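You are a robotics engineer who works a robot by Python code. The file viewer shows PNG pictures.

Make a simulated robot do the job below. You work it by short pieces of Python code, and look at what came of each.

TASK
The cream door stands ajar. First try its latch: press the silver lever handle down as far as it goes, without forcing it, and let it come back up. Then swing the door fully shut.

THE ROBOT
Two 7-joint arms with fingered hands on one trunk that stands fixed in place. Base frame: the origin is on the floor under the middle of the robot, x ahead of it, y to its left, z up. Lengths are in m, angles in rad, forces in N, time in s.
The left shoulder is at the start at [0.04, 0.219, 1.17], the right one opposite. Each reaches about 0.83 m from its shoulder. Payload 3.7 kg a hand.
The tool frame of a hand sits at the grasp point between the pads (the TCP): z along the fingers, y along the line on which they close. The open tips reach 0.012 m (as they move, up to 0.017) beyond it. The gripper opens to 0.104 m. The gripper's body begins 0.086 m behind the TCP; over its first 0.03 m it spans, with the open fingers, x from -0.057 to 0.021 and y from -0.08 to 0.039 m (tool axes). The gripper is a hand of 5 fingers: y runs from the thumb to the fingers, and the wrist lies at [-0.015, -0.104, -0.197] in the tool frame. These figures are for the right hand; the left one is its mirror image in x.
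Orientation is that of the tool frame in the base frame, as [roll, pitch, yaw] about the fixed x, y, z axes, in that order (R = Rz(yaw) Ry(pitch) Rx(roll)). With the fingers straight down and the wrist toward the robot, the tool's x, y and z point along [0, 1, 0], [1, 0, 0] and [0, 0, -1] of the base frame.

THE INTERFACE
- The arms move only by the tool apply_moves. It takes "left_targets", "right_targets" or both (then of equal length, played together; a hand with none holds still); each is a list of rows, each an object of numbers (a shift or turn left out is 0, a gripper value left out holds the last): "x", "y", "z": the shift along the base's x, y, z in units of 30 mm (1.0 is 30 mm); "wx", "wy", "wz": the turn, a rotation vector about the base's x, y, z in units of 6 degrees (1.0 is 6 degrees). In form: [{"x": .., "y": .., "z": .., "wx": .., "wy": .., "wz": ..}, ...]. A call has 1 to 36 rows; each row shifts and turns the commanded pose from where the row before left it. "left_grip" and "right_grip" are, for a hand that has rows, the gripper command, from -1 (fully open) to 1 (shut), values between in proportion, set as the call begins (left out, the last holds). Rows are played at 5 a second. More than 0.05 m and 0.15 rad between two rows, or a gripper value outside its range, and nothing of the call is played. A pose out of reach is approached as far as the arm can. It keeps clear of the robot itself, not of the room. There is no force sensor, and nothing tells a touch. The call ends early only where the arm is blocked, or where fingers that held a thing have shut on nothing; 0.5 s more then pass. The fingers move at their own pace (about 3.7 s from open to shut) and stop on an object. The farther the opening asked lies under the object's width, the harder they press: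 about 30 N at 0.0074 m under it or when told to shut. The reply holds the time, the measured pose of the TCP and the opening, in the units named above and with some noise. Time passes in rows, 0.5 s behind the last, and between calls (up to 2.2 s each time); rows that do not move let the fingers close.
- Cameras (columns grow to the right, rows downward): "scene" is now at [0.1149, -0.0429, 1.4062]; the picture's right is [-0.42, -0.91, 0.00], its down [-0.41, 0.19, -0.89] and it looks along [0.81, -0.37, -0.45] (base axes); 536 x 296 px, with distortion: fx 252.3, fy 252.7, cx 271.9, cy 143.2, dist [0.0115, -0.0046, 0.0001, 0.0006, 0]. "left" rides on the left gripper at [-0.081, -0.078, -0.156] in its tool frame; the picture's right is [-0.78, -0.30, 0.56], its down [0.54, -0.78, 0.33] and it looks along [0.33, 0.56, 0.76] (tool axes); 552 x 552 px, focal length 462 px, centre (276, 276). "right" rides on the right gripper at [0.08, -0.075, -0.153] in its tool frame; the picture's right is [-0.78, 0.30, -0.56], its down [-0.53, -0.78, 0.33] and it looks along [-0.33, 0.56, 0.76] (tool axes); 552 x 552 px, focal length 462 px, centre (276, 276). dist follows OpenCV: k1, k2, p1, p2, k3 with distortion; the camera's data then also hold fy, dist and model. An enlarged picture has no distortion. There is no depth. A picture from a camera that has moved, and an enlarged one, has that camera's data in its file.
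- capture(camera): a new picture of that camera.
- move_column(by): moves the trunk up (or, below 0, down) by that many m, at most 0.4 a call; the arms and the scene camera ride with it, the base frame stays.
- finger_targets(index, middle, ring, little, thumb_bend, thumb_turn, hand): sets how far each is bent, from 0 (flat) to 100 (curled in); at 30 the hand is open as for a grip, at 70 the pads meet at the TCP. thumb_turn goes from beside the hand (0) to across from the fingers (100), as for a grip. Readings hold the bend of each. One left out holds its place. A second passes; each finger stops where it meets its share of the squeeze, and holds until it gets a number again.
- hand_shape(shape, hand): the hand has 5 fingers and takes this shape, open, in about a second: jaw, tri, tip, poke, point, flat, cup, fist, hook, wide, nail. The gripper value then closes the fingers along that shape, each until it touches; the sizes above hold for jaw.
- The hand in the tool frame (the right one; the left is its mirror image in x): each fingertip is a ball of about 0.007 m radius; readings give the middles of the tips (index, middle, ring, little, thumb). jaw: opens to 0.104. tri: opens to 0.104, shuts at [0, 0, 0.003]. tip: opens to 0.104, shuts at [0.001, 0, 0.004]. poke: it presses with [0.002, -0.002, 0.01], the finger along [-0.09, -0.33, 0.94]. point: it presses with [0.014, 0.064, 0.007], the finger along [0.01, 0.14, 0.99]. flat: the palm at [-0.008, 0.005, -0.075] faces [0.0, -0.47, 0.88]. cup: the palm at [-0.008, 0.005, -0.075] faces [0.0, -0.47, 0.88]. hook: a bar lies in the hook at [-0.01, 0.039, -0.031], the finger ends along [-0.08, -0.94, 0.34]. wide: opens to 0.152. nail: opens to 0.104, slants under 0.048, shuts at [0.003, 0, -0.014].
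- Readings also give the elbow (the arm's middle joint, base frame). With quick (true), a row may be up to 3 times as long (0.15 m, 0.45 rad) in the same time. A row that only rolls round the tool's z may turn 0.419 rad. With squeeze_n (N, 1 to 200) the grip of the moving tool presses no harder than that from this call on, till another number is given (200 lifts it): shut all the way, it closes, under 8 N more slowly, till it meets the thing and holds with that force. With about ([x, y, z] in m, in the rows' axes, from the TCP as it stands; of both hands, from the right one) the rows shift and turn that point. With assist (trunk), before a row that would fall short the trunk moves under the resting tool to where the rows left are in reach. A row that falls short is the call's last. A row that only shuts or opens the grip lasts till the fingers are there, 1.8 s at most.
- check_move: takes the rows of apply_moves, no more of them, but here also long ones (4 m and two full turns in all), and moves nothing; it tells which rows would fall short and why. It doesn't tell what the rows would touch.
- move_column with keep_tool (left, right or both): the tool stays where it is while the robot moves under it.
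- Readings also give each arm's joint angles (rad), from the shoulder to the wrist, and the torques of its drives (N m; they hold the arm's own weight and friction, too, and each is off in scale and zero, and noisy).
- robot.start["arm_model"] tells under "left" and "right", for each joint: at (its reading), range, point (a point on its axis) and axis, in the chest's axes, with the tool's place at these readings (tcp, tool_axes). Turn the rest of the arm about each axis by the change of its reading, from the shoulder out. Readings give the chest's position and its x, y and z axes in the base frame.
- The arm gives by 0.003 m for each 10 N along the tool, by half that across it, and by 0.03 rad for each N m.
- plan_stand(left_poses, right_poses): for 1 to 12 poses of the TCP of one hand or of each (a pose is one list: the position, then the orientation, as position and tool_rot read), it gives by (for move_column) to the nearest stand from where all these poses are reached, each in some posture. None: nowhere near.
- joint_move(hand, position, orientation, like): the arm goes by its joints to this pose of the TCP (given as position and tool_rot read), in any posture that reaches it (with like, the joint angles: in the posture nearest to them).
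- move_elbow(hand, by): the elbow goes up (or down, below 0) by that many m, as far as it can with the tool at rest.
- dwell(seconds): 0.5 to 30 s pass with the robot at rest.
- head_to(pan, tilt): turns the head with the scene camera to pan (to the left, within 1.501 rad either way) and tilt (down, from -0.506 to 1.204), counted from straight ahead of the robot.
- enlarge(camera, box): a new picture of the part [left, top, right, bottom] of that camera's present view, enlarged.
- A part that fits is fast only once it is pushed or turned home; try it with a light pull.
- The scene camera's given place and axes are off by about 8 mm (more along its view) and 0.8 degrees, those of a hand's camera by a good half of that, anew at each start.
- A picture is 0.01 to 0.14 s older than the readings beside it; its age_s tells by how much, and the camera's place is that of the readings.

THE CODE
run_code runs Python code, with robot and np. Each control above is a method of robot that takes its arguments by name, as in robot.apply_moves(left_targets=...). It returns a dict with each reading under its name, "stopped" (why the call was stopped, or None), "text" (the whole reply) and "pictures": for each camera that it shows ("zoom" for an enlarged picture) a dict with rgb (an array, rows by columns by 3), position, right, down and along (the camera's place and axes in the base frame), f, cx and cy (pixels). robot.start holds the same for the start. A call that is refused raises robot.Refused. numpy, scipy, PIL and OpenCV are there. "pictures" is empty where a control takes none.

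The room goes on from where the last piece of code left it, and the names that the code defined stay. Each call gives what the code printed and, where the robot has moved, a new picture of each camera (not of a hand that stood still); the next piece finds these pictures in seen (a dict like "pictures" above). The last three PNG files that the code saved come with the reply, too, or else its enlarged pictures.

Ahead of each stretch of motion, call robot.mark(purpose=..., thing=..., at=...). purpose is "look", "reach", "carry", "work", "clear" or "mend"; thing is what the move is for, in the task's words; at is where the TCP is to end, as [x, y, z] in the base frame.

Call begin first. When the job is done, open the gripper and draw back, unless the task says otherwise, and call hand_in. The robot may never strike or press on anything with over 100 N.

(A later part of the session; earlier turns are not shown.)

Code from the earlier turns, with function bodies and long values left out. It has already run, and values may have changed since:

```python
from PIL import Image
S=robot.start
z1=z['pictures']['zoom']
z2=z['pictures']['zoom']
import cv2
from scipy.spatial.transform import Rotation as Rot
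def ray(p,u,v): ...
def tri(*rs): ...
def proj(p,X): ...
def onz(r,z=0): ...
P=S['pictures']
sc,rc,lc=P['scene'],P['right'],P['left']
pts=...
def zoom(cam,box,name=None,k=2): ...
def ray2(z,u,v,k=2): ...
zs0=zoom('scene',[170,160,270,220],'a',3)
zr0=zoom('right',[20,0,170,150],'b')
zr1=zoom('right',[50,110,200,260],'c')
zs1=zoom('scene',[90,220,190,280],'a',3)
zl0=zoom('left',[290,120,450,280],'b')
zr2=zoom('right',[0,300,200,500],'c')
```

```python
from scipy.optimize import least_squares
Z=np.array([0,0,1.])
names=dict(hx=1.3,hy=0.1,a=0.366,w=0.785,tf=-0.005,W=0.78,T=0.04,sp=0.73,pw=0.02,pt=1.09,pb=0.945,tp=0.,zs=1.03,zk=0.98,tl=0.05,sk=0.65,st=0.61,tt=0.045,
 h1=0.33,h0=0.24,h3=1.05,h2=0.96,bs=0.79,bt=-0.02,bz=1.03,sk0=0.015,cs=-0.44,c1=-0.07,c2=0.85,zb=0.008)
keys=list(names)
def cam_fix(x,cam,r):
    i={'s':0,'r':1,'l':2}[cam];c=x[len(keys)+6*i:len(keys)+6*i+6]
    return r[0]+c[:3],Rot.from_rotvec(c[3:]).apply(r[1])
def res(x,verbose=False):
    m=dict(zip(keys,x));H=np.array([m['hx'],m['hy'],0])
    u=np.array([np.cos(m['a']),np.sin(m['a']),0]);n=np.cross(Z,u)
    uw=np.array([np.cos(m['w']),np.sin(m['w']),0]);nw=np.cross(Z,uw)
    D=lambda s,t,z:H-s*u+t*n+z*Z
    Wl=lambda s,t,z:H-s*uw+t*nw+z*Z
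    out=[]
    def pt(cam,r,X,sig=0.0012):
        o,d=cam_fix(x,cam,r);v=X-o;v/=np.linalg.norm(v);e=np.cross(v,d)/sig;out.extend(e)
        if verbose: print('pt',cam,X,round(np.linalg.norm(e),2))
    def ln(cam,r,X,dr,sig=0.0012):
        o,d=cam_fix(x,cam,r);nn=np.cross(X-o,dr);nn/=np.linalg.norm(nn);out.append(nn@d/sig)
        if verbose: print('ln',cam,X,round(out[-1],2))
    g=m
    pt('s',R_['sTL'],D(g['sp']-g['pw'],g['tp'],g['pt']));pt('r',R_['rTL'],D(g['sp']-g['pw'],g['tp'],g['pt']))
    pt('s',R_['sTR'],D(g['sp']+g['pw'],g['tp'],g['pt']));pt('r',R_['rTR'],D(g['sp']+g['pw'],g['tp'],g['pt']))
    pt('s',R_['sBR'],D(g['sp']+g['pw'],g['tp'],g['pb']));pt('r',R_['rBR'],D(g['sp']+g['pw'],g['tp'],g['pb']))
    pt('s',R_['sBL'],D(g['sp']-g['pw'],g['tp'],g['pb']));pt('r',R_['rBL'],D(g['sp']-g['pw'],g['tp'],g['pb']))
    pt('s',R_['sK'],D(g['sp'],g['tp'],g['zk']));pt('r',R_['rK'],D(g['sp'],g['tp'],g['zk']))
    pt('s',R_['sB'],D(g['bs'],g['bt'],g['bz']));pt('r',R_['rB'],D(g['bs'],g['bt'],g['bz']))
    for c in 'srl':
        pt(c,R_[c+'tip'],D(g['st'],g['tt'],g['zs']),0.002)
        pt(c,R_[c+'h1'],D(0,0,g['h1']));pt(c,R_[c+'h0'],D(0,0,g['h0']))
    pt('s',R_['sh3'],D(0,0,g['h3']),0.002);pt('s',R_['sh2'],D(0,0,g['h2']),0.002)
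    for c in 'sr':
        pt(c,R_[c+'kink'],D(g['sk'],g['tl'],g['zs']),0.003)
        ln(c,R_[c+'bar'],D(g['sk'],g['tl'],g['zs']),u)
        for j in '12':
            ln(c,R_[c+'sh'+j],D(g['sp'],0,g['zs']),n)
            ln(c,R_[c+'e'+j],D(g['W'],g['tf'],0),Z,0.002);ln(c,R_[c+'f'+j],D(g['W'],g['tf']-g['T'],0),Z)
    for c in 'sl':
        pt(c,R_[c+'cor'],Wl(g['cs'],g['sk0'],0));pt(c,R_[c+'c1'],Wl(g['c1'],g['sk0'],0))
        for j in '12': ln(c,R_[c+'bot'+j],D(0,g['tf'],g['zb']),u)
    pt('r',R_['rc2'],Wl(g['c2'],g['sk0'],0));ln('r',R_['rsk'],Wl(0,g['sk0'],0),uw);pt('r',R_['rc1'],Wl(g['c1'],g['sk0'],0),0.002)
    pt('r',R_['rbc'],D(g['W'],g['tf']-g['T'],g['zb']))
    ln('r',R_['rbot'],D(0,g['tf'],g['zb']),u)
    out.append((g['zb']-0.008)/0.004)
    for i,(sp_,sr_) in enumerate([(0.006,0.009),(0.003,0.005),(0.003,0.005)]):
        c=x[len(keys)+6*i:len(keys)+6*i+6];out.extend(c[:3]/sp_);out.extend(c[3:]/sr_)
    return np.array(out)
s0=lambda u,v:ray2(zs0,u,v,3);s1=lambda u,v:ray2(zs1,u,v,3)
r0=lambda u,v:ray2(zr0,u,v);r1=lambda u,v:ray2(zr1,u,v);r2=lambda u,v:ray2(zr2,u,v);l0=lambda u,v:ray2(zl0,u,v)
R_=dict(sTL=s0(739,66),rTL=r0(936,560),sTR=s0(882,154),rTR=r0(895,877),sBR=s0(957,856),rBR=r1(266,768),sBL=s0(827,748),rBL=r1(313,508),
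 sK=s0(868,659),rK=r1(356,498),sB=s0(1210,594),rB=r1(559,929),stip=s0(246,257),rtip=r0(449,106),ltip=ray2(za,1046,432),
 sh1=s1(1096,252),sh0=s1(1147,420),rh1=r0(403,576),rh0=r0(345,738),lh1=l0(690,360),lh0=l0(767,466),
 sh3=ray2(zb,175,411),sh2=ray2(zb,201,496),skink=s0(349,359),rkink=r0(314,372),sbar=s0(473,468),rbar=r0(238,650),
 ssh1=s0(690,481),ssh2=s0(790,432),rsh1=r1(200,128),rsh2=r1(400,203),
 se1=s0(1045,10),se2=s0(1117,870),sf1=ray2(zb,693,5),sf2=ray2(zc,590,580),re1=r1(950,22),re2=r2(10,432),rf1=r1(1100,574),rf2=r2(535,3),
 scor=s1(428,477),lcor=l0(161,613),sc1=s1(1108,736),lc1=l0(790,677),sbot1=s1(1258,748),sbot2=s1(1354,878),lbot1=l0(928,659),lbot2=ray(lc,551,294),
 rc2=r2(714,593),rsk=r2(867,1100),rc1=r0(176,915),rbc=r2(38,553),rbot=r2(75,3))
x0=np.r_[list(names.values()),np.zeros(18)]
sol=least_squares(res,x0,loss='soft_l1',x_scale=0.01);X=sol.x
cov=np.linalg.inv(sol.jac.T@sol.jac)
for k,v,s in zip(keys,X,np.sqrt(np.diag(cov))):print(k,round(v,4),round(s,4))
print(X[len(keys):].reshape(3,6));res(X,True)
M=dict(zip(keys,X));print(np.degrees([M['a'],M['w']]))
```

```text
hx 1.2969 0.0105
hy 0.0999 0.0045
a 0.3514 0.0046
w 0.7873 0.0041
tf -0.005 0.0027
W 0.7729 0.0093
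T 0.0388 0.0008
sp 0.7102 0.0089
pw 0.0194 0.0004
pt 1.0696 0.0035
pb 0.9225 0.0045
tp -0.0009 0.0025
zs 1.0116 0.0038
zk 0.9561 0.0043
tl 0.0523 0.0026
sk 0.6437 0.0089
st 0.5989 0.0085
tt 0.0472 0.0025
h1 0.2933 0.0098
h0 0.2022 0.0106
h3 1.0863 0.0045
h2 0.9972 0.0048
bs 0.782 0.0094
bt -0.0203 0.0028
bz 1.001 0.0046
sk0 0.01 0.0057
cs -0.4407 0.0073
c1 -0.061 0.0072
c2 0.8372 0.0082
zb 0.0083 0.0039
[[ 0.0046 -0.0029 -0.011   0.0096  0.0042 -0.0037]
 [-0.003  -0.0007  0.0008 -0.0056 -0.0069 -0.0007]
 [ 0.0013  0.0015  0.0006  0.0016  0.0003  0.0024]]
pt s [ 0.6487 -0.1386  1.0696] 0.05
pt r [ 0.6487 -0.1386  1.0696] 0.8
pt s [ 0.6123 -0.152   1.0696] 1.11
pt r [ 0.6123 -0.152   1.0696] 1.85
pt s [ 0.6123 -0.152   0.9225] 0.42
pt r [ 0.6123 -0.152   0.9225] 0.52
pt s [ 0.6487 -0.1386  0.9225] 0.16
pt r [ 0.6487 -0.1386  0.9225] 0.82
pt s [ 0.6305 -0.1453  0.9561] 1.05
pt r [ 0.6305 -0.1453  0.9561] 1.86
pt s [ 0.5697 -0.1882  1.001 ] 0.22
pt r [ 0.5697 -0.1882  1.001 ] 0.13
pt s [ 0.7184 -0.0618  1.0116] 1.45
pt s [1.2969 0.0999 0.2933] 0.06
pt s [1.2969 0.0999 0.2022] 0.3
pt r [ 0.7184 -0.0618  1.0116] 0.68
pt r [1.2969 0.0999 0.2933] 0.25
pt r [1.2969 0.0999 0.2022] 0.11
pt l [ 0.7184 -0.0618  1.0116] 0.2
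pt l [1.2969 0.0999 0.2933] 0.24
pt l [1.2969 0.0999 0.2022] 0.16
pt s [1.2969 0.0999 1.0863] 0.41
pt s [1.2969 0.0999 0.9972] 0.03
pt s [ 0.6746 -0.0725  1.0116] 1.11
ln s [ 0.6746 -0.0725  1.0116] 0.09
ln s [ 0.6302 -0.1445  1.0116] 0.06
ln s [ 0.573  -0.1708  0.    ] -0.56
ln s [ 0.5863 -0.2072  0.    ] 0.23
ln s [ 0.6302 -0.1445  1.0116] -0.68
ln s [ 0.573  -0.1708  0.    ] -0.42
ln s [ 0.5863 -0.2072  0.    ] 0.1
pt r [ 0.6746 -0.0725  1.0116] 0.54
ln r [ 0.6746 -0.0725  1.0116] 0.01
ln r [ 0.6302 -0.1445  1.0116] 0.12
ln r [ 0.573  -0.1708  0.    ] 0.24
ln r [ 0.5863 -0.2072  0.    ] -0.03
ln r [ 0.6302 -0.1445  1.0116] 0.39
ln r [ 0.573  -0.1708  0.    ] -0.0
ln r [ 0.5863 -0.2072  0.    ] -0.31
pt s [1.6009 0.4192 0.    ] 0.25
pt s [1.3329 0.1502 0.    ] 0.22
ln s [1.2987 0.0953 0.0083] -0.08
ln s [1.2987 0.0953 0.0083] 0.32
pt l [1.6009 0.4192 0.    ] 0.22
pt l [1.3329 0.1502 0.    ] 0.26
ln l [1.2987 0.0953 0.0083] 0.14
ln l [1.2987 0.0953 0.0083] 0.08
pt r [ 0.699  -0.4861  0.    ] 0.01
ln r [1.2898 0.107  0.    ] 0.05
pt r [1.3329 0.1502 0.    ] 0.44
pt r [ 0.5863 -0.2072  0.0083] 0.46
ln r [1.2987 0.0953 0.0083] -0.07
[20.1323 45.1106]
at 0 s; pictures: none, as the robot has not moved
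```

```python
H=np.array([M['hx'],M['hy'],0])
def UN(a):
    u=np.array([np.cos(a),np.sin(a),0]);return u,np.cross(Z,u)
def D(s,t,z,a=None):
    u,n=UN(M['a'] if a is None else a);return H-s*u+t*n+z*Z
u,n=UN(M['a'])
R0=Rot.from_matrix([[0,1,0],[1,0,0],[0,0,-1]])
def ori(yaw,up): return Rot.from_euler('z',yaw,degrees=True)*Rot.from_euler('y',-up,degrees=True)*R0
def pose(r,h): return np.array(r[h+'_position']),Rot.from_euler('xyz',r[h+'_tool_rot'])
def rows(p0,ps):
    out=[]
    for p in ps:
        d=(p[0]-p0[0])/0.03;w=np.degrees((p[1]*p0[1].inv()).as_rotvec())/6
        out.append(dict(zip(['x','y','z','wx','wy','wz'],map(float,np.r_[d,w]))));p0=p
    return out
def ease(N):
    t=np.arange(1,N+1)/N;return 0.35*t+0.65*(3*t*t-2*t**3)
def path(p0,p1,N,via=None):
    w=(p1[1]*p0[1].inv()).as_rotvec();o=[]
    for t in ease(N):
        pts=[p0[0]]+[np.array(v) for v in (via or [])]+[p1[0]]
        while len(pts)>1: pts=[a*(1-t)+b*t for a,b in zip(pts,pts[1:])]
        o.append((pts[0],Rot.from_rotvec(w*t)*p0[1]))
    return o
cmd={h:pose(S,h) for h in('left','right')}
SP=D(M['sp'],M['tl'],M['zs'])
def rolled(p,deg,frac=1.0,ct=None):
    Q=Rot.from_rotvec(n*np.radians(deg));c=p[0]+p[1].apply(ct)
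    R=Rot.from_rotvec(n*np.radians(deg*frac))*p[1]
    return SP+Q.apply(c-SP)-R.apply(ct),R
ct=np.array([-0.014,0.088,-0.025])
for yaw in(-70,-60):
  for frac in (1,0.7):
    R=ori(yaw,28);c=SP+0.085*u+0.016*Z;p=(c-R.apply(ct),R)
    ps=path(cmd['left'],(p[0]+0.04*Z,R),14)+[p]+[rolled(p,d,frac,ct) for d in range(5,56,5)]
    print(yaw,frac,p[0],robot.check_move(left_targets=rows(cmd['left'],ps))['text'])
for yaw,up in((-40,28),(-45,60),(-45,75)):
    R=ori(yaw,up);tp=np.array([-0.01,0.106,-0.02]) if up==28 else np.array([-0.005,0.059,0.004])
    ps=[(np.array([0.46,-0.08,1.17]),ori(yaw/2,up/2))]+[(D(0.70,0.002,1.19,a)-R.apply(tp),R) for a in np.linspace(M['a'],M['w'],10)]
    print(yaw,up,ps[1][0],ps[-1][0],robot.check_move(right_targets=rows(cmd['right'],ps))['text'])
```

```text
-70 1 [0.6826 0.0007 0.9642] left hand would fall short: row 18, 19, 20, 21, 22, 23, 26 (row 18: the arm is stretched; short by 0.008 m and 0.07 rad; the last pose is in reach with the trunk moved by -0.15 m; with assist the robot looks for a place from which the rows are in reach)
left fingertips at the last pose, as now bent (base frame): [[0.638, -0.072, 0.923], [0.647, -0.07, 0.909], [0.659, -0.064, 0.897], [0.675, -0.046, 0.894], [0.564, 0.012, 0.887]]
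-70 0.7 [0.6826 0.0007 0.9642] left hand would fall short: row 19, 20, 21, 25 (row 19: the arm is stretched; short by 0.006 m and 0.052 rad; the last pose is in reach with the trunk moved by -0.1 m; with assist the robot looks for a place from which the rows are in reach)
left fingertips at the last pose, as now bent (base frame): [[0.647, -0.068, 0.917], [0.659, -0.065, 0.906], [0.674, -0.059, 0.898], [0.69, -0.041, 0.901], [0.584, 0.019, 0.87]]
-60 1 [ 0.6711 -0.002   0.9642] every row is in reach
left fingertips at the last pose, as now bent (base frame): [[0.636, -0.071, 0.925], [0.644, -0.066, 0.911], [0.655, -0.058, 0.9], [0.669, -0.038, 0.898], [0.552, 0.008, 0.904]]
-60 0.7 [ 0.6711 -0.002   0.9642] every row is in reach
left fingertips at the last pose, as now bent (base frame): [[0.644, -0.068, 0.918], [0.656, -0.062, 0.907], [0.669, -0.053, 0.9], [0.683, -0.033, 0.904], [0.568, 0.014, 0.883]]
-40 28 [ 0.581  -0.0773  1.1226] [ 0.7434 -0.3328  1.1226] every row is in reach
right fingertips at the last pose, as now bent (base frame): [[0.786, -0.361, 1.149], [0.776, -0.375, 1.149], [0.764, -0.387, 1.152], [0.746, -0.392, 1.168], [0.703, -0.299, 1.095]]
-45 60 [ 0.6193 -0.1123  1.1409] [ 0.7817 -0.3677  1.1409] every row is in reach
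right fingertips at the last pose, as now bent (base frame): [[0.807, -0.385, 1.191], [0.796, -0.398, 1.192], [0.781, -0.408, 1.194], [0.758, -0.406, 1.202], [0.76, -0.347, 1.091]]
-45 75 [ 0.629  -0.1221  1.134 ] [ 0.7915 -0.3775  1.134 ] every row is in reach
right fingertips at the last pose, as now bent (base frame): [[0.807, -0.385, 1.191], [0.796, -0.398, 1.192], [0.781, -0.407, 1.193], [0.757, -0.405, 1.196], [0.78, -0.367, 1.078]]
at 0 s; pictures: scene
```

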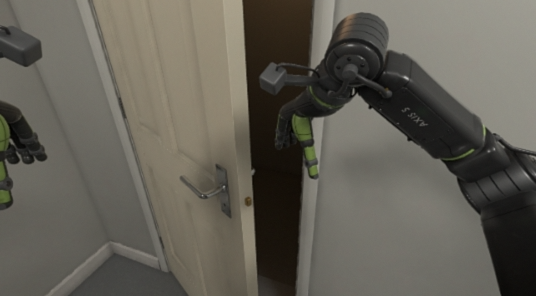

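```python
R=ori(-50,28);c=SP+0.08*u+0.016*Z
robot.mark(purpose='reach',thing='silver lever handle',at=(c-R.apply(ct)).tolist())
r=robot.hand_shape(shape='flat',hand='left');print(r['text'])
def todoor(Xp,a=None):
    uu,nn=UN(M['a'] if a is None else a);d=np.atleast_2d(Xp)-D(M['sp'],M['tf'],M['zs'],a);return np.c_[d@uu,d@nn,d[:,2]]
tips=np.array(r['left_fingertips'])
print(tips@np.array([[1,0,0],[0,.883,.469],[0,-.469,.883]]).T)
print(todoor(c-R.apply(ct)+R.apply(tips)))
```

```text
t: 0.9
left_position: [0.5231, 0.1486, 1.2061]
left_tool_rot: [-3.139, 0.0, 1.572]
left_finger_gap: 0.0
left_shape: flat
left_bend: [2.0, 1.0, 2.0, 3.0, 34.0, 16.0]
left_fingertips: [[-0.011, 0.0925, -0.0204], [0.011, 0.1045, -0.0188], [0.0322, 0.0949, -0.0211], [0.0549, 0.0725, -0.0332], [-0.048, 0.0521, -0.0453]]
left_joint angles: [1.953, 0.635, -1.319, 1.641, 1.367, -1.676, 0.969]
left_joint torques: [13.37, -0.18, 6.38, -0.49, -0.73, 0.47, -0.14]
left_elbow: [0.2857, 0.3921, 1.2756]
right_position: [0.4634, -0.2537, 1.1635]
right_tool_rot: [-3.141, -0.001, 1.57]
right_finger_gap: 0.1038
right_shape: jaw
right_bend: [30.0, 30.0, 30.0, 30.0, 30.0, 97.0]
right_fingertips: [[0.0064, 0.0584, 0.0024], [-0.0112, 0.0591, 0.004], [-0.0283, 0.0592, 0.0008], [-0.0428, 0.0571, -0.0191], [0.0003, -0.0591, 0.0019]]
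right_joint angles: [1.562, 0.942, -0.855, 1.962, -1.861, 1.848, -2.297]
right_joint torques: [16.15, 0.57, 3.13, -0.67, -0.72, -0.69, -0.06]
right_elbow: [0.2369, -0.4682, 1.1832]
trunk travel left (down, up): [-0.407, 0.064]
chest position: [0.002, -0.0013, 1.1691]
chest axes: [[1.0, 0.0, -0.0023], [0.0, 1.0, 0.0005], [0.0023, -0.0005, 1.0]]
head pan, tilt: [-0.431, 0.468]
[[-0.011   0.0721 -0.0614]
 [ 0.011   0.0835 -0.0656]
 [ 0.0322  0.0739 -0.0631]
 [ 0.0549  0.0484 -0.0633]
 [-0.048   0.0248 -0.0644]]
[[0.0849 0.0525 0.0141]
 [0.1095 0.0493 0.0183]
 [0.1261 0.0655 0.0158]
 [0.1388 0.0972 0.016 ]
 [0.034  0.0845 0.0171]]
at 1 s; pictures: scene, left
```

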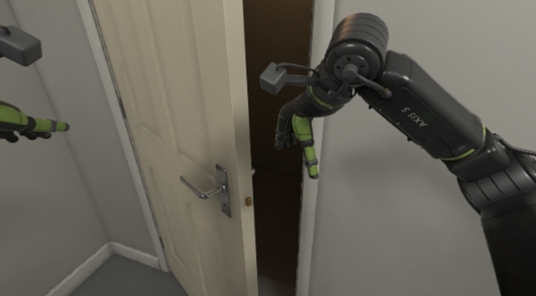

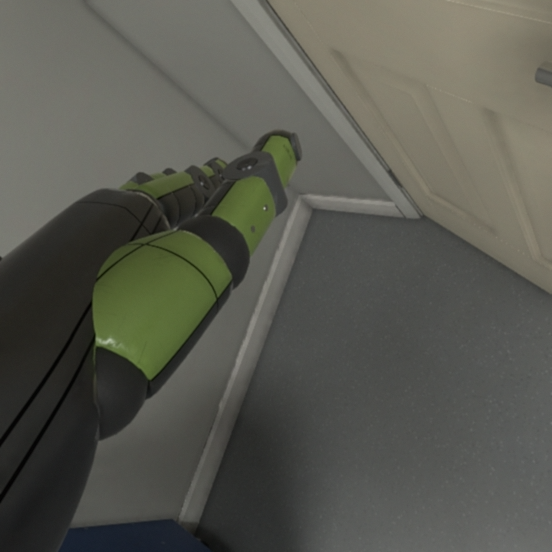

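```python
fd=np.array([0,.883,.469])
ct=tips[0]-0.019*fd
for yaw,up in((-60,32),(-57,32),(-57,30)):
    R=Rot.from_rotvec(n*np.radians(4))*ori(yaw,up);c=SP+0.078*u+0.016*Z;p=(c-R.apply(ct),R)
    ps=path(cmd['left'],(p[0]+0.03*Z,R),14)+[p]+[rolled(p,d,1,ct) for d in range(5,61,5)]
    print(yaw,up,p[0],robot.check_move(left_targets=rows(cmd['left'],ps))['text'])
    print(todoor(p[0]+R.apply(tips)))
    print([round(np.linalg.norm(q[0]+q[1].apply([0.015,-0.104,-0.197])-[0.04,0.219,1.17]),3) for q in ps[13:]])
```

```text
-60 32 [ 0.6663 -0.0224  0.9626] every row is in reach
left fingertips at the last pose, as now bent (base frame): [[0.668, -0.094, 0.95], [0.684, -0.096, 0.931], [0.686, -0.082, 0.913], [0.682, -0.053, 0.897], [0.636, -0.063, 0.99]]
[[0.0813 0.0386 0.0171]
 [0.1052 0.0315 0.0204]
 [0.1242 0.0444 0.016 ]
 [0.1421 0.0733 0.0131]
 [0.0368 0.079  0.0199]]
[np.float64(0.558), np.float64(0.562), np.float64(0.568), np.float64(0.573), np.float64(0.578), np.float64(0.583), np.float64(0.587), np.float64(0.591), np.float64(0.594), np.float64(0.597), np.float64(0.599), np.float64(0.601), np.float64(0.602), np.float64(0.603)]
-57 32 [ 0.6639 -0.0233  0.9628] every row is in reach
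left fingertips at the last pose, as now bent (base frame): [[0.668, -0.094, 0.95], [0.683, -0.094, 0.93], [0.684, -0.08, 0.913], [0.68, -0.05, 0.898], [0.636, -0.065, 0.991]]
[[0.0823 0.0388 0.017 ]
 [0.1065 0.033  0.0204]
 [0.1248 0.0468 0.0159]
 [0.1411 0.0766 0.0132]
 [0.0358 0.0768 0.02  ]]
[np.float64(0.547), np.float64(0.551), np.float64(0.557), np.float64(0.562), np.float64(0.567), np.float64(0.572), np.float64(0.577), np.float64(0.58), np.float64(0.584), np.float64(0.587), np.float64(0.59), np.float64(0.592), np.float64(0.594), np.float64(0.595)]
-57 30 [ 0.6628 -0.0213  0.9646] every row is in reach
left fingertips at the last pose, as now bent (base frame): [[0.668, -0.094, 0.949], [0.683, -0.095, 0.929], [0.684, -0.08, 0.912], [0.68, -0.051, 0.897], [0.637, -0.065, 0.991]]
[[0.0823 0.0388 0.0164]
 [0.1065 0.0328 0.0193]
 [0.1248 0.0467 0.0152]
 [0.1412 0.0766 0.0133]
 [0.0358 0.0768 0.021 ]]
[np.float64(0.548), np.float64(0.552), np.float64(0.558), np.float64(0.564), np.float64(0.569), np.float64(0.575), np.float64(0.58), np.float64(0.584), np.float64(0.588), np.float64(0.592), np.float64(0.595), np.float64(0.598), np.float64(0.6), np.float64(0.602)]
at 1 s; pictures: scene
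```

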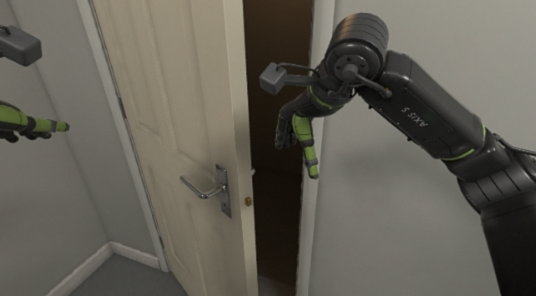

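```python
R=Rot.from_rotvec(n*np.radians(4))*ori(-60,32);c=SP+0.075*u+0.016*Z;pc=(c-R.apply(ct),R)
pre=(pc[0]+0.02*Z,R)
ps=path(cmd['left'],pre,14,via=[pre[0]+0.08*Z+0.04*n-0.01*u])
for q in ps: print(todoor(q[0]+q[1].apply(tips[1]))[0])
log=[]
def go(h,ps,**k):
    r=robot.apply_moves(**{h+'_targets':rows(cmd[h],ps)},**k);cmd[h]=ps[-1];log.append(r)
    p=pose(r,h);print('stopped',r['stopped'],'t',r['t'],'err',p[0]-cmd[h][0],(p[1]*cmd[h][1].inv()).as_rotvec(),'\n tq',r[h+'_joint torques'],'bend',r[h+'_bend'])
    return r
assert min(todoor(q[0]+q[1].apply(tips))[:,1].min() for q in ps)>0.028
r=go('left',ps);print(r['text'])
zs2=zoom('scene',[150,145,280,225],'a',3);zr3=zoom('right',[0,0,200,200],'b');zl3=zoom('left',[200,60,440,300],'c')
```

```text
[0.1055 0.2766 0.2045]
[0.1097 0.2553 0.1925]
[0.1142 0.2294 0.1778]
[0.1184 0.2008 0.1614]
[0.1216 0.1714 0.1443]
[0.1235 0.1428 0.1271]
[0.1239 0.1165 0.1106]
[0.1227 0.0933 0.0952]
[0.1202 0.074  0.0813]
[0.1167 0.0588 0.0692]
[0.1126 0.0474 0.0589]
[0.1084 0.0394 0.0506]
[0.1048 0.0344 0.0444]
[0.1022 0.0315 0.0404]
stopped None t 4.8 err [-0.0014  0.0004  0.0019] [-0.0063  0.0047 -0.0028] 
 tq [16.4, 1.05, 6.63, 3.48, 0.73, 0.62, -0.22] bend [2.0, 0.0, 0.0, 0.0, 32.0, 0.0]
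t: 4.8
left_position: [0.6621, -0.0231, 0.9845]
left_tool_rot: [2.592, 0.076, 0.521]
left_finger_gap: 0.0
left_shape: flat
left_bend: [2.0, 0.0, 0.0, 0.0, 32.0, 0.0]
left_fingertips: [[-0.0114, 0.0929, -0.0195], [0.0094, 0.1062, -0.019], [0.0319, 0.0966, -0.024], [0.0552, 0.0761, -0.0363], [-0.0409, 0.0575, -0.0467]]
left_joint angles: [1.203, 0.316, -1.056, 1.025, 1.824, -0.7, -0.742]
left_joint torques: [16.4, 1.05, 6.63, 3.48, 0.73, 0.62, -0.22]
left_elbow: [0.3283, 0.3004, 1.0677]
right_position: [0.4627, -0.2547, 1.1649]
right_tool_rot: [-3.141, -0.001, 1.57]
right_finger_gap: 0.1038
right_shape: jaw
right_bend: [30.0, 30.0, 30.0, 30.0, 30.0, 97.0]
right_fingertips: [[0.0064, 0.0584, 0.0024], [-0.0112, 0.0591, 0.004], [-0.0283, 0.0592, 0.0008], [-0.0428, 0.0571, -0.0191], [0.0003, -0.0591, 0.0019]]
right_joint angles: [1.562, 0.944, -0.855, 1.963, -1.859, 1.848, -2.295]
right_joint torques: [16.09, 0.04, 3.57, -0.2, -0.73, -0.65, -0.03]
right_elbow: [0.2384, -0.466, 1.1805]
left joints allow a turn about the tool's z of: [0.524, -0.175]
trunk travel left (down, up): [-0.407, 0.064]
chest position: [0.0033, -0.0011, 1.1694]
chest axes: [[1.0, 0.0, -0.0028], [0.0, 1.0, 0.001], [0.0028, -0.001, 1.0]]
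head pan, tilt: [-0.431, 0.468]
at 5 s; pictures: scene, left, a.png, b.png, c.png
```

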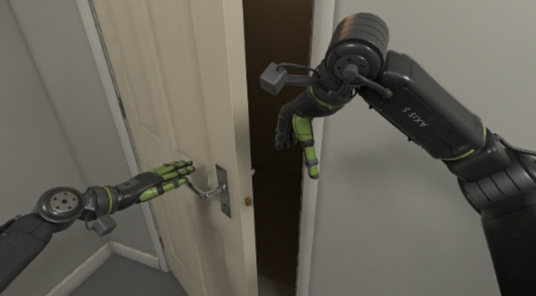

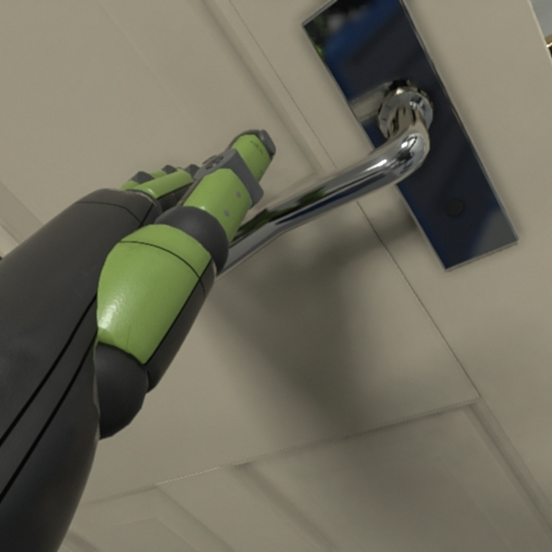

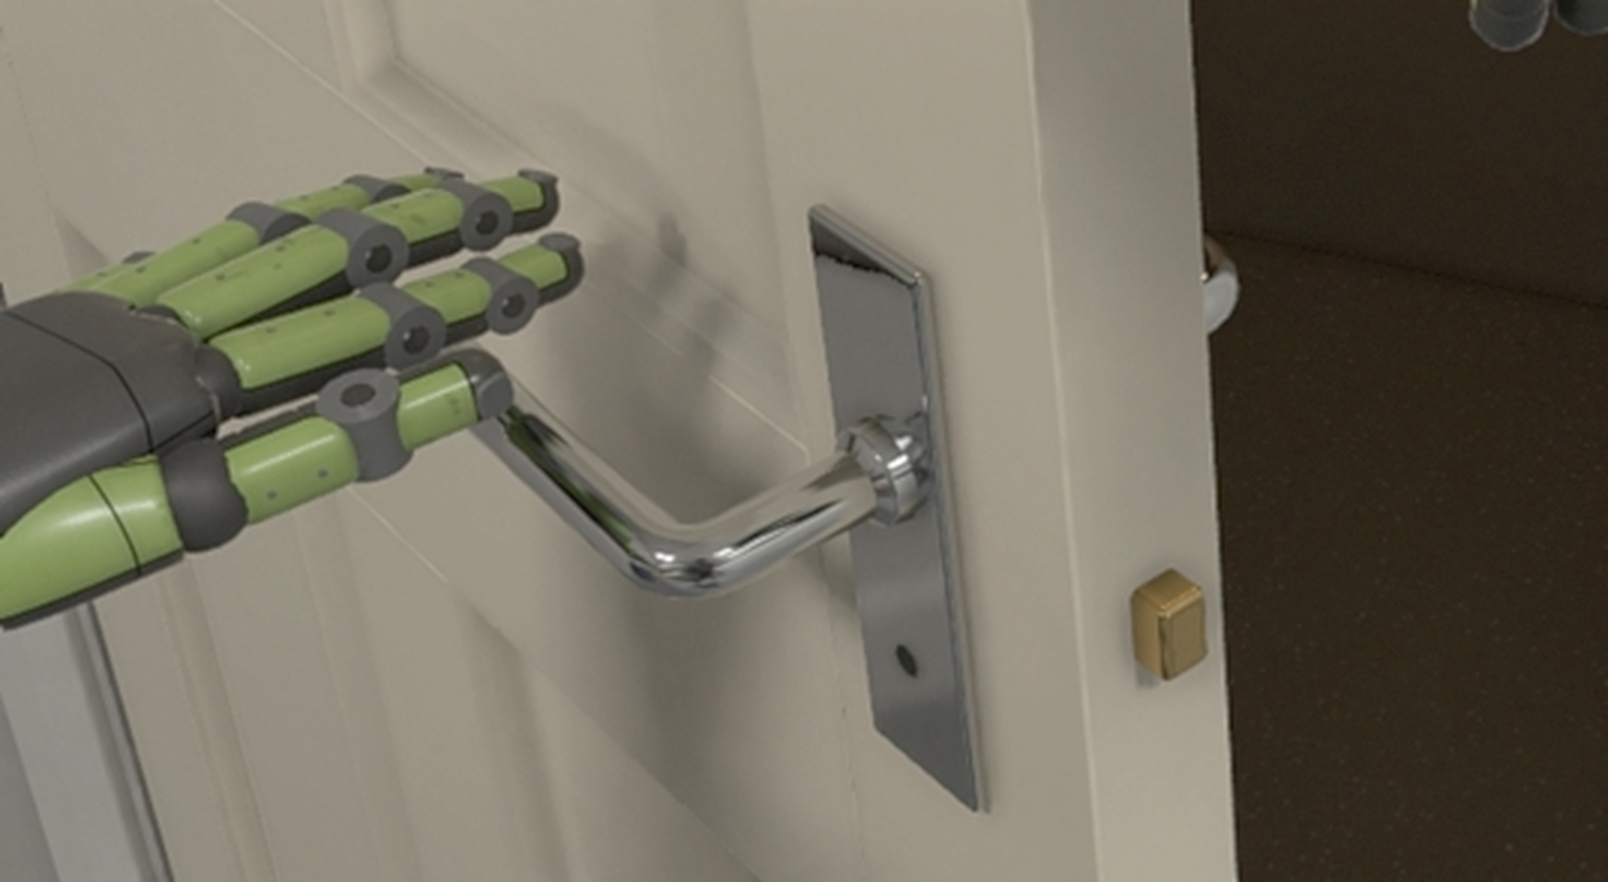

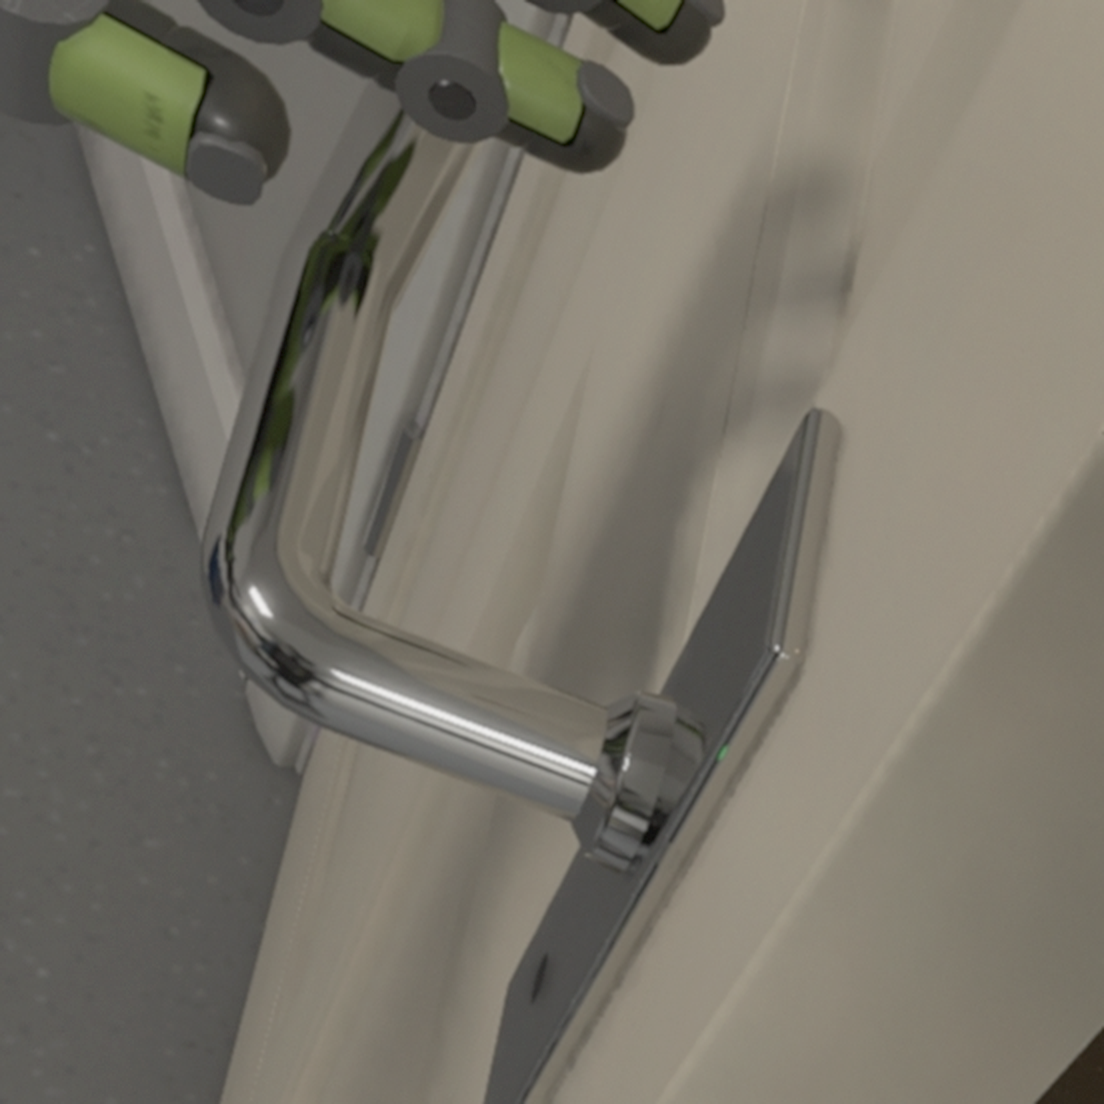

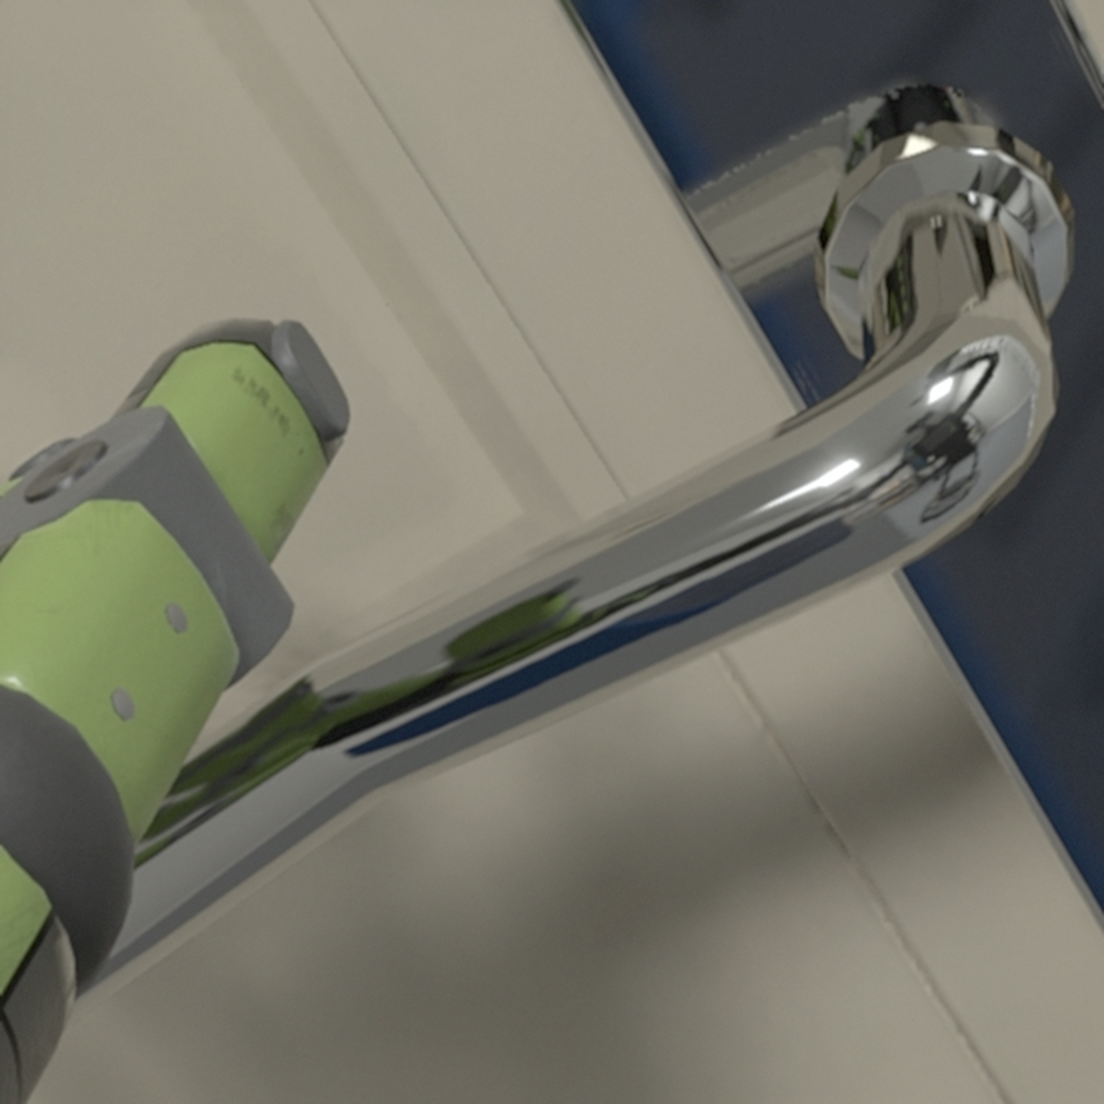

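```python
lc1_=seen['left'];pl=pose(r,'left');tips=np.array(r['left_fingertips']);TW=pl[0]+pl[1].apply(tips)
import inspect
extra=[('l',ray(lc1_,302.5,26),'TL'),('l',ray(lc1_,518,243),'BR'),('l',ray(lc1_,446,270),'BL'),('l',ray2(zl3,350,730),'kink')]
known=[('s',ray2(zs2,562,267,3),TW[0]),('s',ray2(zs2,537,202,3),TW[1]),('s',ray2(zs2,484,380,3),TW[4]),('r',ray2(zr3,585,125),TW[0]),('r',ray2(zr3,668,20),TW[1]),('r',ray2(zr3,232,140),TW[4])]
def res2(x):
    g=dict(zip(keys,x));Hh=np.array([g['hx'],g['hy'],0]);uu,nn=UN(g['a']);Dd=lambda s,t,z:Hh-s*uu+t*nn+z*Z
    dz=x[-1]
    sv={c:R_[c+'tip'] for c in 'srl'}
    for c in 'srl':R_[c+'tip']=(sv[c][0]-dz*Z,sv[c][1])
    out=list(res(x[:-1]))
    for c in 'srl':R_[c+'tip']=sv[c]
    Q=dict(TL=Dd(g['sp']-g['pw'],g['tp'],g['pt']),BR=Dd(g['sp']+g['pw'],g['tp'],g['pb']),BL=Dd(g['sp']-g['pw'],g['tp'],g['pb']),kink=Dd(g['sk'],g['tl'],g['zs']))
    for cam,rr,k in extra+known:
        Xp=Q[k] if isinstance(k,str) else k
        o,d=cam_fix(x,cam,rr) if cam!='l' else rr
        if cam=='l':
            cc=x[len(keys)+12:len(keys)+18];dR=pl[1]*pose(S,'left')[1].inv()
            o=o+dR.apply(cc[:3]);d=Rot.from_rotvec(dR.apply(cc[3:])).apply(d)
        v=Xp-o;v/=np.linalg.norm(v);out.extend(np.cross(v,d)/0.003)
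    return np.array(out)
sol=least_squares(res2,np.r_[X[:len(keys)+18],0],loss='soft_l1',x_scale=0.01);X=sol.x
print({k:round(v,4) for k,v in zip(keys,X.tolist())},X[len(keys):]);print(res2(X)[-30:], np.abs(res2(X)).max())
M=dict(zip(keys,X));H=np.array([M['hx'],M['hy'],0]);u,n=UN(M['a']);SP_old=SP;SP=D(M['sp'],M['tl'],M['zs']);print(SP_old,SP,np.degrees([M['a'],M['w']]))
print(todoor(TW));print(todoor([D(M['sk'],M['tl'],M['zs']),D(M['st'],M['tt'],M['zs']+X[-1])]))
```

```text
{'hx': 1.295, 'hy': 0.1051, 'a': 0.3518, 'w': 0.7881, 'tf': -0.0051, 'W': 0.7753, 'T': 0.0385, 'sp': 0.7146, 'pw': 0.0193, 'pt': 1.0794, 'pb': 0.9331, 'tp': -0.0004, 'zs': 1.0227, 'zk': 0.967, 'tl': 0.0521, 'sk': 0.6527, 'st': 0.6, 'tt': 0.0469, 'h1': 0.2964, 'h0': 0.2052, 'h3': 1.091, 'h2': 1.0019, 'bs': 0.7857, 'bt': -0.0196, 'bz': 1.0118, 'sk0': 0.0096, 'cs': -0.4432, 'c1': -0.0628, 'c2': 0.8398, 'zb': 0.0092} [ 0.0049 -0.0018 -0.0035  0.0102  0.0069 -0.0009 -0.0058  0.0032  0.008
 -0.0055 -0.0053 -0.0003  0.0032  0.0017 -0.0002  0.0036  0.0007  0.0061
 -0.0051]
[ 0.0689  0.0236  0.6871  1.9875  0.6346  0.1489  0.67    0.3235  0.0842
 -2.904  -2.3228 -1.348   0.014  -0.1509  0.0402  0.2073  0.1932  0.3322
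 -0.3149  0.1428 -0.4836  0.1271 -0.6738 -0.0663  0.3248  0.2015  0.462
 -0.7079  0.7187 -0.3941] 2.903970672873411
[ 0.6122 -0.0954  1.0116] [ 0.6062 -0.0923  1.0227] [20.1578 45.1537]
[[0.0816 0.0337 0.0277]
 [0.1045 0.0259 0.0326]
 [0.1247 0.0403 0.0301]
 [0.1436 0.0678 0.0282]
 [0.0455 0.0726 0.0346]]
[[ 0.0619  0.0572  0.    ]
 [ 0.1146  0.052  -0.0051]]
at 5 s; pictures: none, as the robot has not moved
```

```python
def jac(r,h,pt):
    m=S['arm_model'][h];q=np.array(r[h+'_joint angles'])-m['at'];Rr=Rot.identity();t=np.zeros(3);J=[]
    A=np.array(r['chest axes']).T;c0=np.array(r['chest position'])
    for i in range(7):
        p=Rr.apply(m['point'][i])+t;a=Rr.apply(m['axis'][i]);a/=np.linalg.norm(a)
        J.append(np.cross(A@a,pt-(A@p+c0)))
        Q=Rot.from_rotvec(a*q[i]);Rr=Q*Rr;t=Q.apply(t-p)+p
    return np.array(J)
def force(r,r0,h,ptool):
    p=pose(r,h);J=jac(r,h,p[0]+p[1].apply(ptool));w=1/np.array([.8,.8,.6,.6,.2,.2,.2])
    return -np.linalg.lstsq(J*w[:,None],(np.array(r[h+'_joint torques'])-r0[h+'_joint torques'])*w,rcond=None)[0]
rfree=r
ct=tips[0]-0.021*fd
p_touch=(cmd['left'][0]-0.011*Z+0.001*n,cmd['left'][1])
ps=[(cmd['left'][0]-0.005*Z,p_touch[1]),p_touch]+[rolled(p_touch,d,1,ct) for d in (4,8,12,16,20,24)]
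robot.mark(purpose='work',thing='silver lever handle',at=rolled(p_touch,40,1,ct)[0].tolist())
r=go('left',ps);print(force(r,rfree,'left',ct),r['left_fingertips'])
def looks():
    global zs,zr,zl
    zs=zoom('scene',[150,155,280,235],'a',2);zr=zoom('right',[0,10,260,270],'b');zl=zoom('left',[200,0,552,352],'c')
looks()
```

```text
stopped None t 6.9 err [-0.0018 -0.0008  0.0014] [-0.0088  0.003   0.0013] 
 tq [15.96, 0.4, 4.64, 3.97, 0.49, 0.15, -0.23] bend [0.0, 0.0, 0.0, 0.0, 32.0, 0.0]
[1.0115 1.524  1.9114] [[-0.0117, 0.0981, -0.0262], [0.0094, 0.1062, -0.019], [0.0325, 0.0985, -0.0246], [0.0552, 0.0761, -0.0363], [-0.0402, 0.0572, -0.0469]]
at 7 s; pictures: scene, left, a.png, b.png, c.png
```

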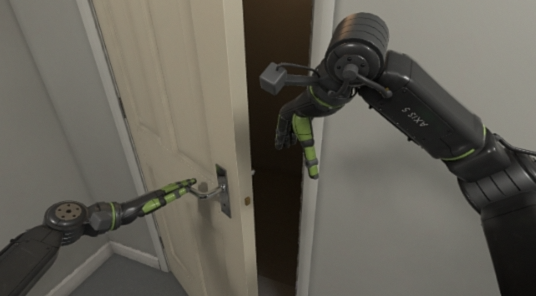

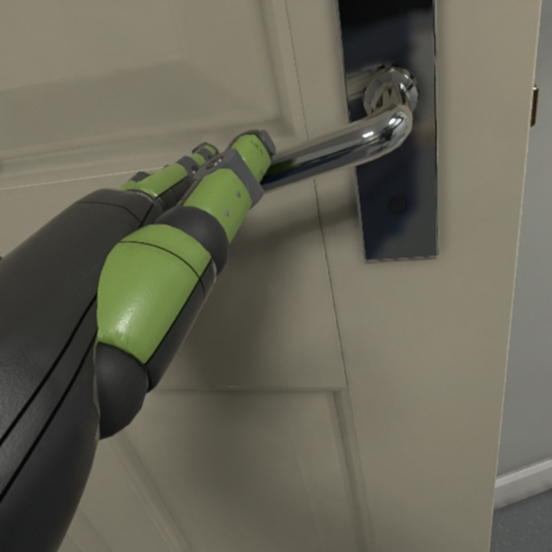

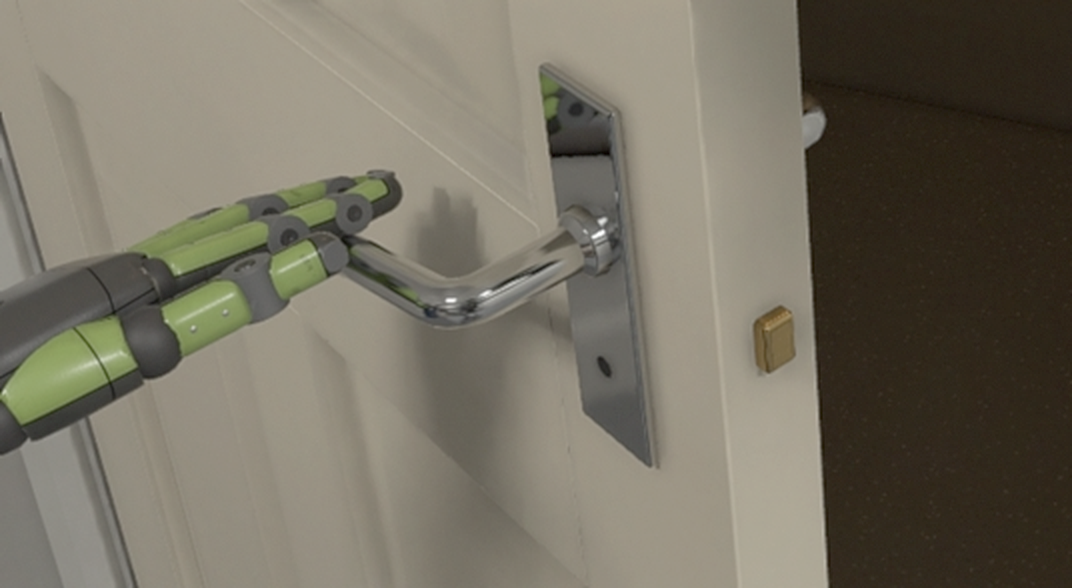

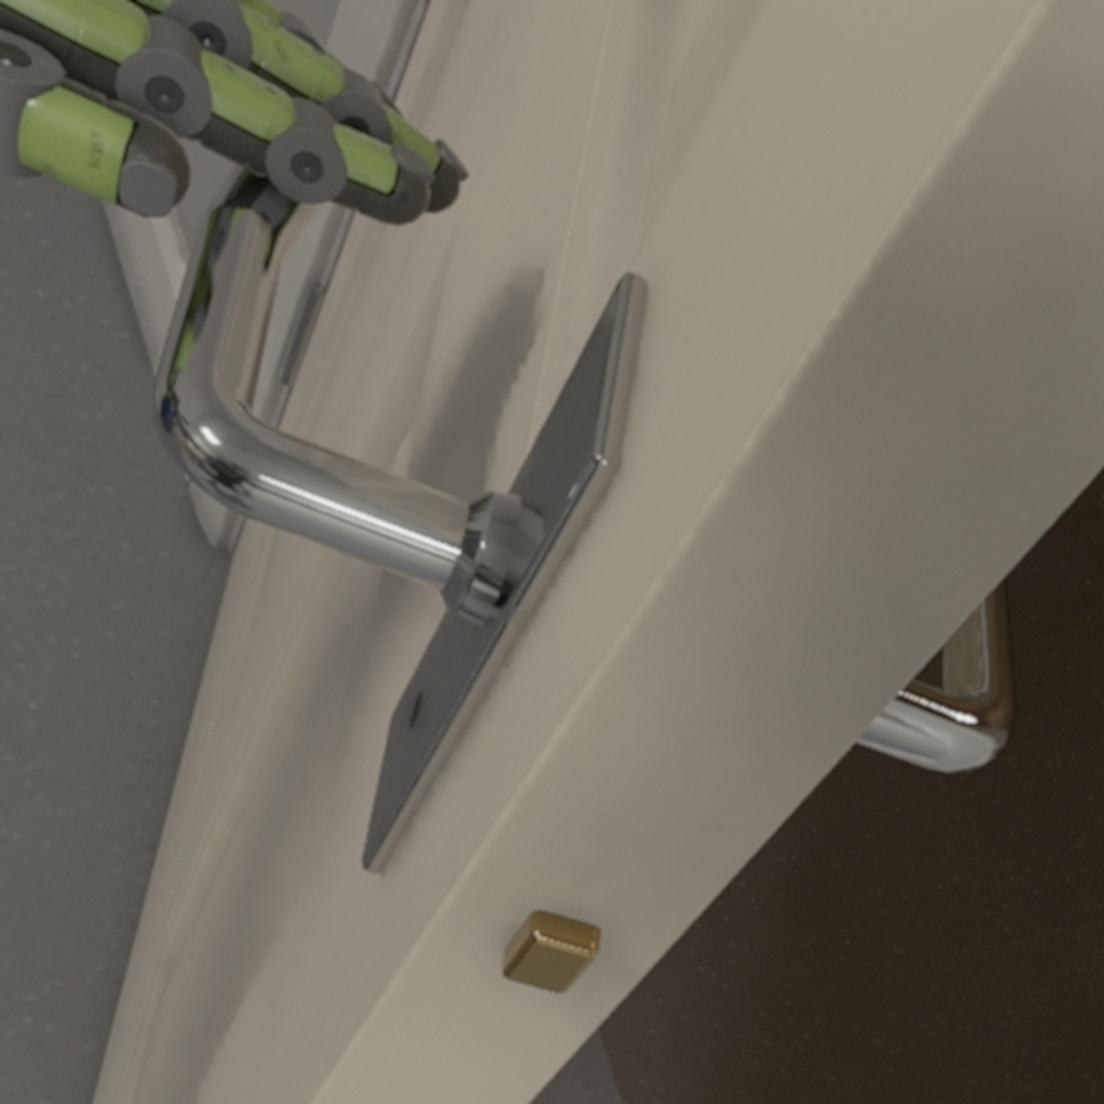

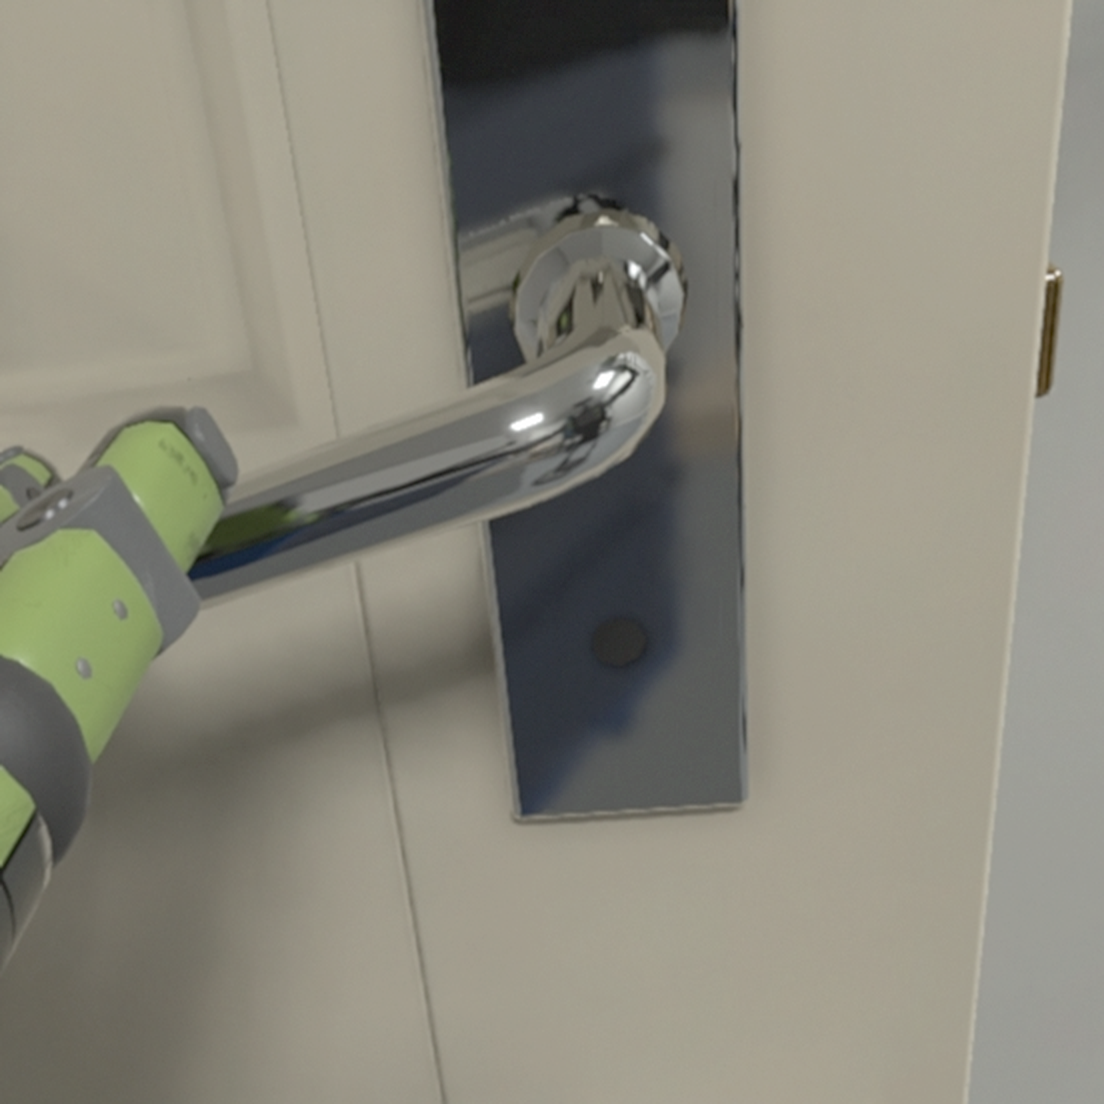

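```python
def onplane(rr,t,a=None):
    uu,nn=UN(M['a'] if a is None else a);o,d=rr;return o+d*((D(0,t,0,a)-o)@nn)/(d@nn)
def ang(z,a,b,t):
    A,B=[todoor(onplane(ray2(z,*q),t))[0] for q in (a,b)];d=B-A;return np.degrees(np.arctan2(-d[2],d[0]))
print('rest',ang(zl3,(880,578),(400,783),M['tl']),ang(zl3,(780,428),(330,657),M['tl']))
print('now',ang(zl,(490,519),(215,604),M['tl']),ang(zl,(470,388),(245,472),M['tl']),'plate',ang(zl,(742,804),(516,819),M['tp']))
print('bolt',todoor(onplane(cam_fix(X,'r',R_['rB']),M['bt'])),todoor(onplane(cam_fix(X,'r',ray2(zr,537,934)),M['bt'])))
print(todoor(onz(cam_fix(X,'r',R_['rB']),M['bz'])),todoor(onz(cam_fix(X,'r',ray2(zr,537,934)),M['bz'])),M['sp']-M['W'])
print(todoor(onz(cam_fix(X,'r',r1(565,845)),M['bz'])),todoor(onz(cam_fix(X,'r',ray2(zr,538,911)),M['bz'])))
```

```text
rest -5.066951718914449 -2.998717659156981
now 10.882528986139173 12.434697611620102 plate -0.17618612262688899
bolt [[-0.071  -0.0145 -0.011 ]] [[-0.0666 -0.0145 -0.0071]]
[[-0.0711 -0.0144 -0.0109]] [[-0.0645 -0.0154 -0.0109]] -0.06074627921503195
[[-0.0615 -0.0137 -0.0109]] [[-0.0599 -0.0149 -0.0109]]
at 7 s; pictures: none, as the robot has not moved
```

```python
r=go('left',[rolled(p_touch,d,1,ct) for d in (28,32,35.5,38)]);print(force(r,rfree,'left',ct),r['left_fingertips'])
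looks()
```

```text
stopped None t 8.2 err [-0.0013 -0.0003  0.0024] [-0.0049 -0.0019  0.0073] 
 tq [15.17, -0.31, 4.19, 4.32, 0.74, -0.02, -0.26] bend [0.0, 0.0, 0.0, 0.0, 32.0, 0.0]
[1.9603 2.4408 1.7718] [[-0.0124, 0.096, -0.0242], [0.0112, 0.1058, -0.0172], [0.0331, 0.0981, -0.0239], [0.0552, 0.0761, -0.0363], [-0.0402, 0.0572, -0.0469]]
at 8 s; pictures: scene, left, a.png, b.png, c.png
```

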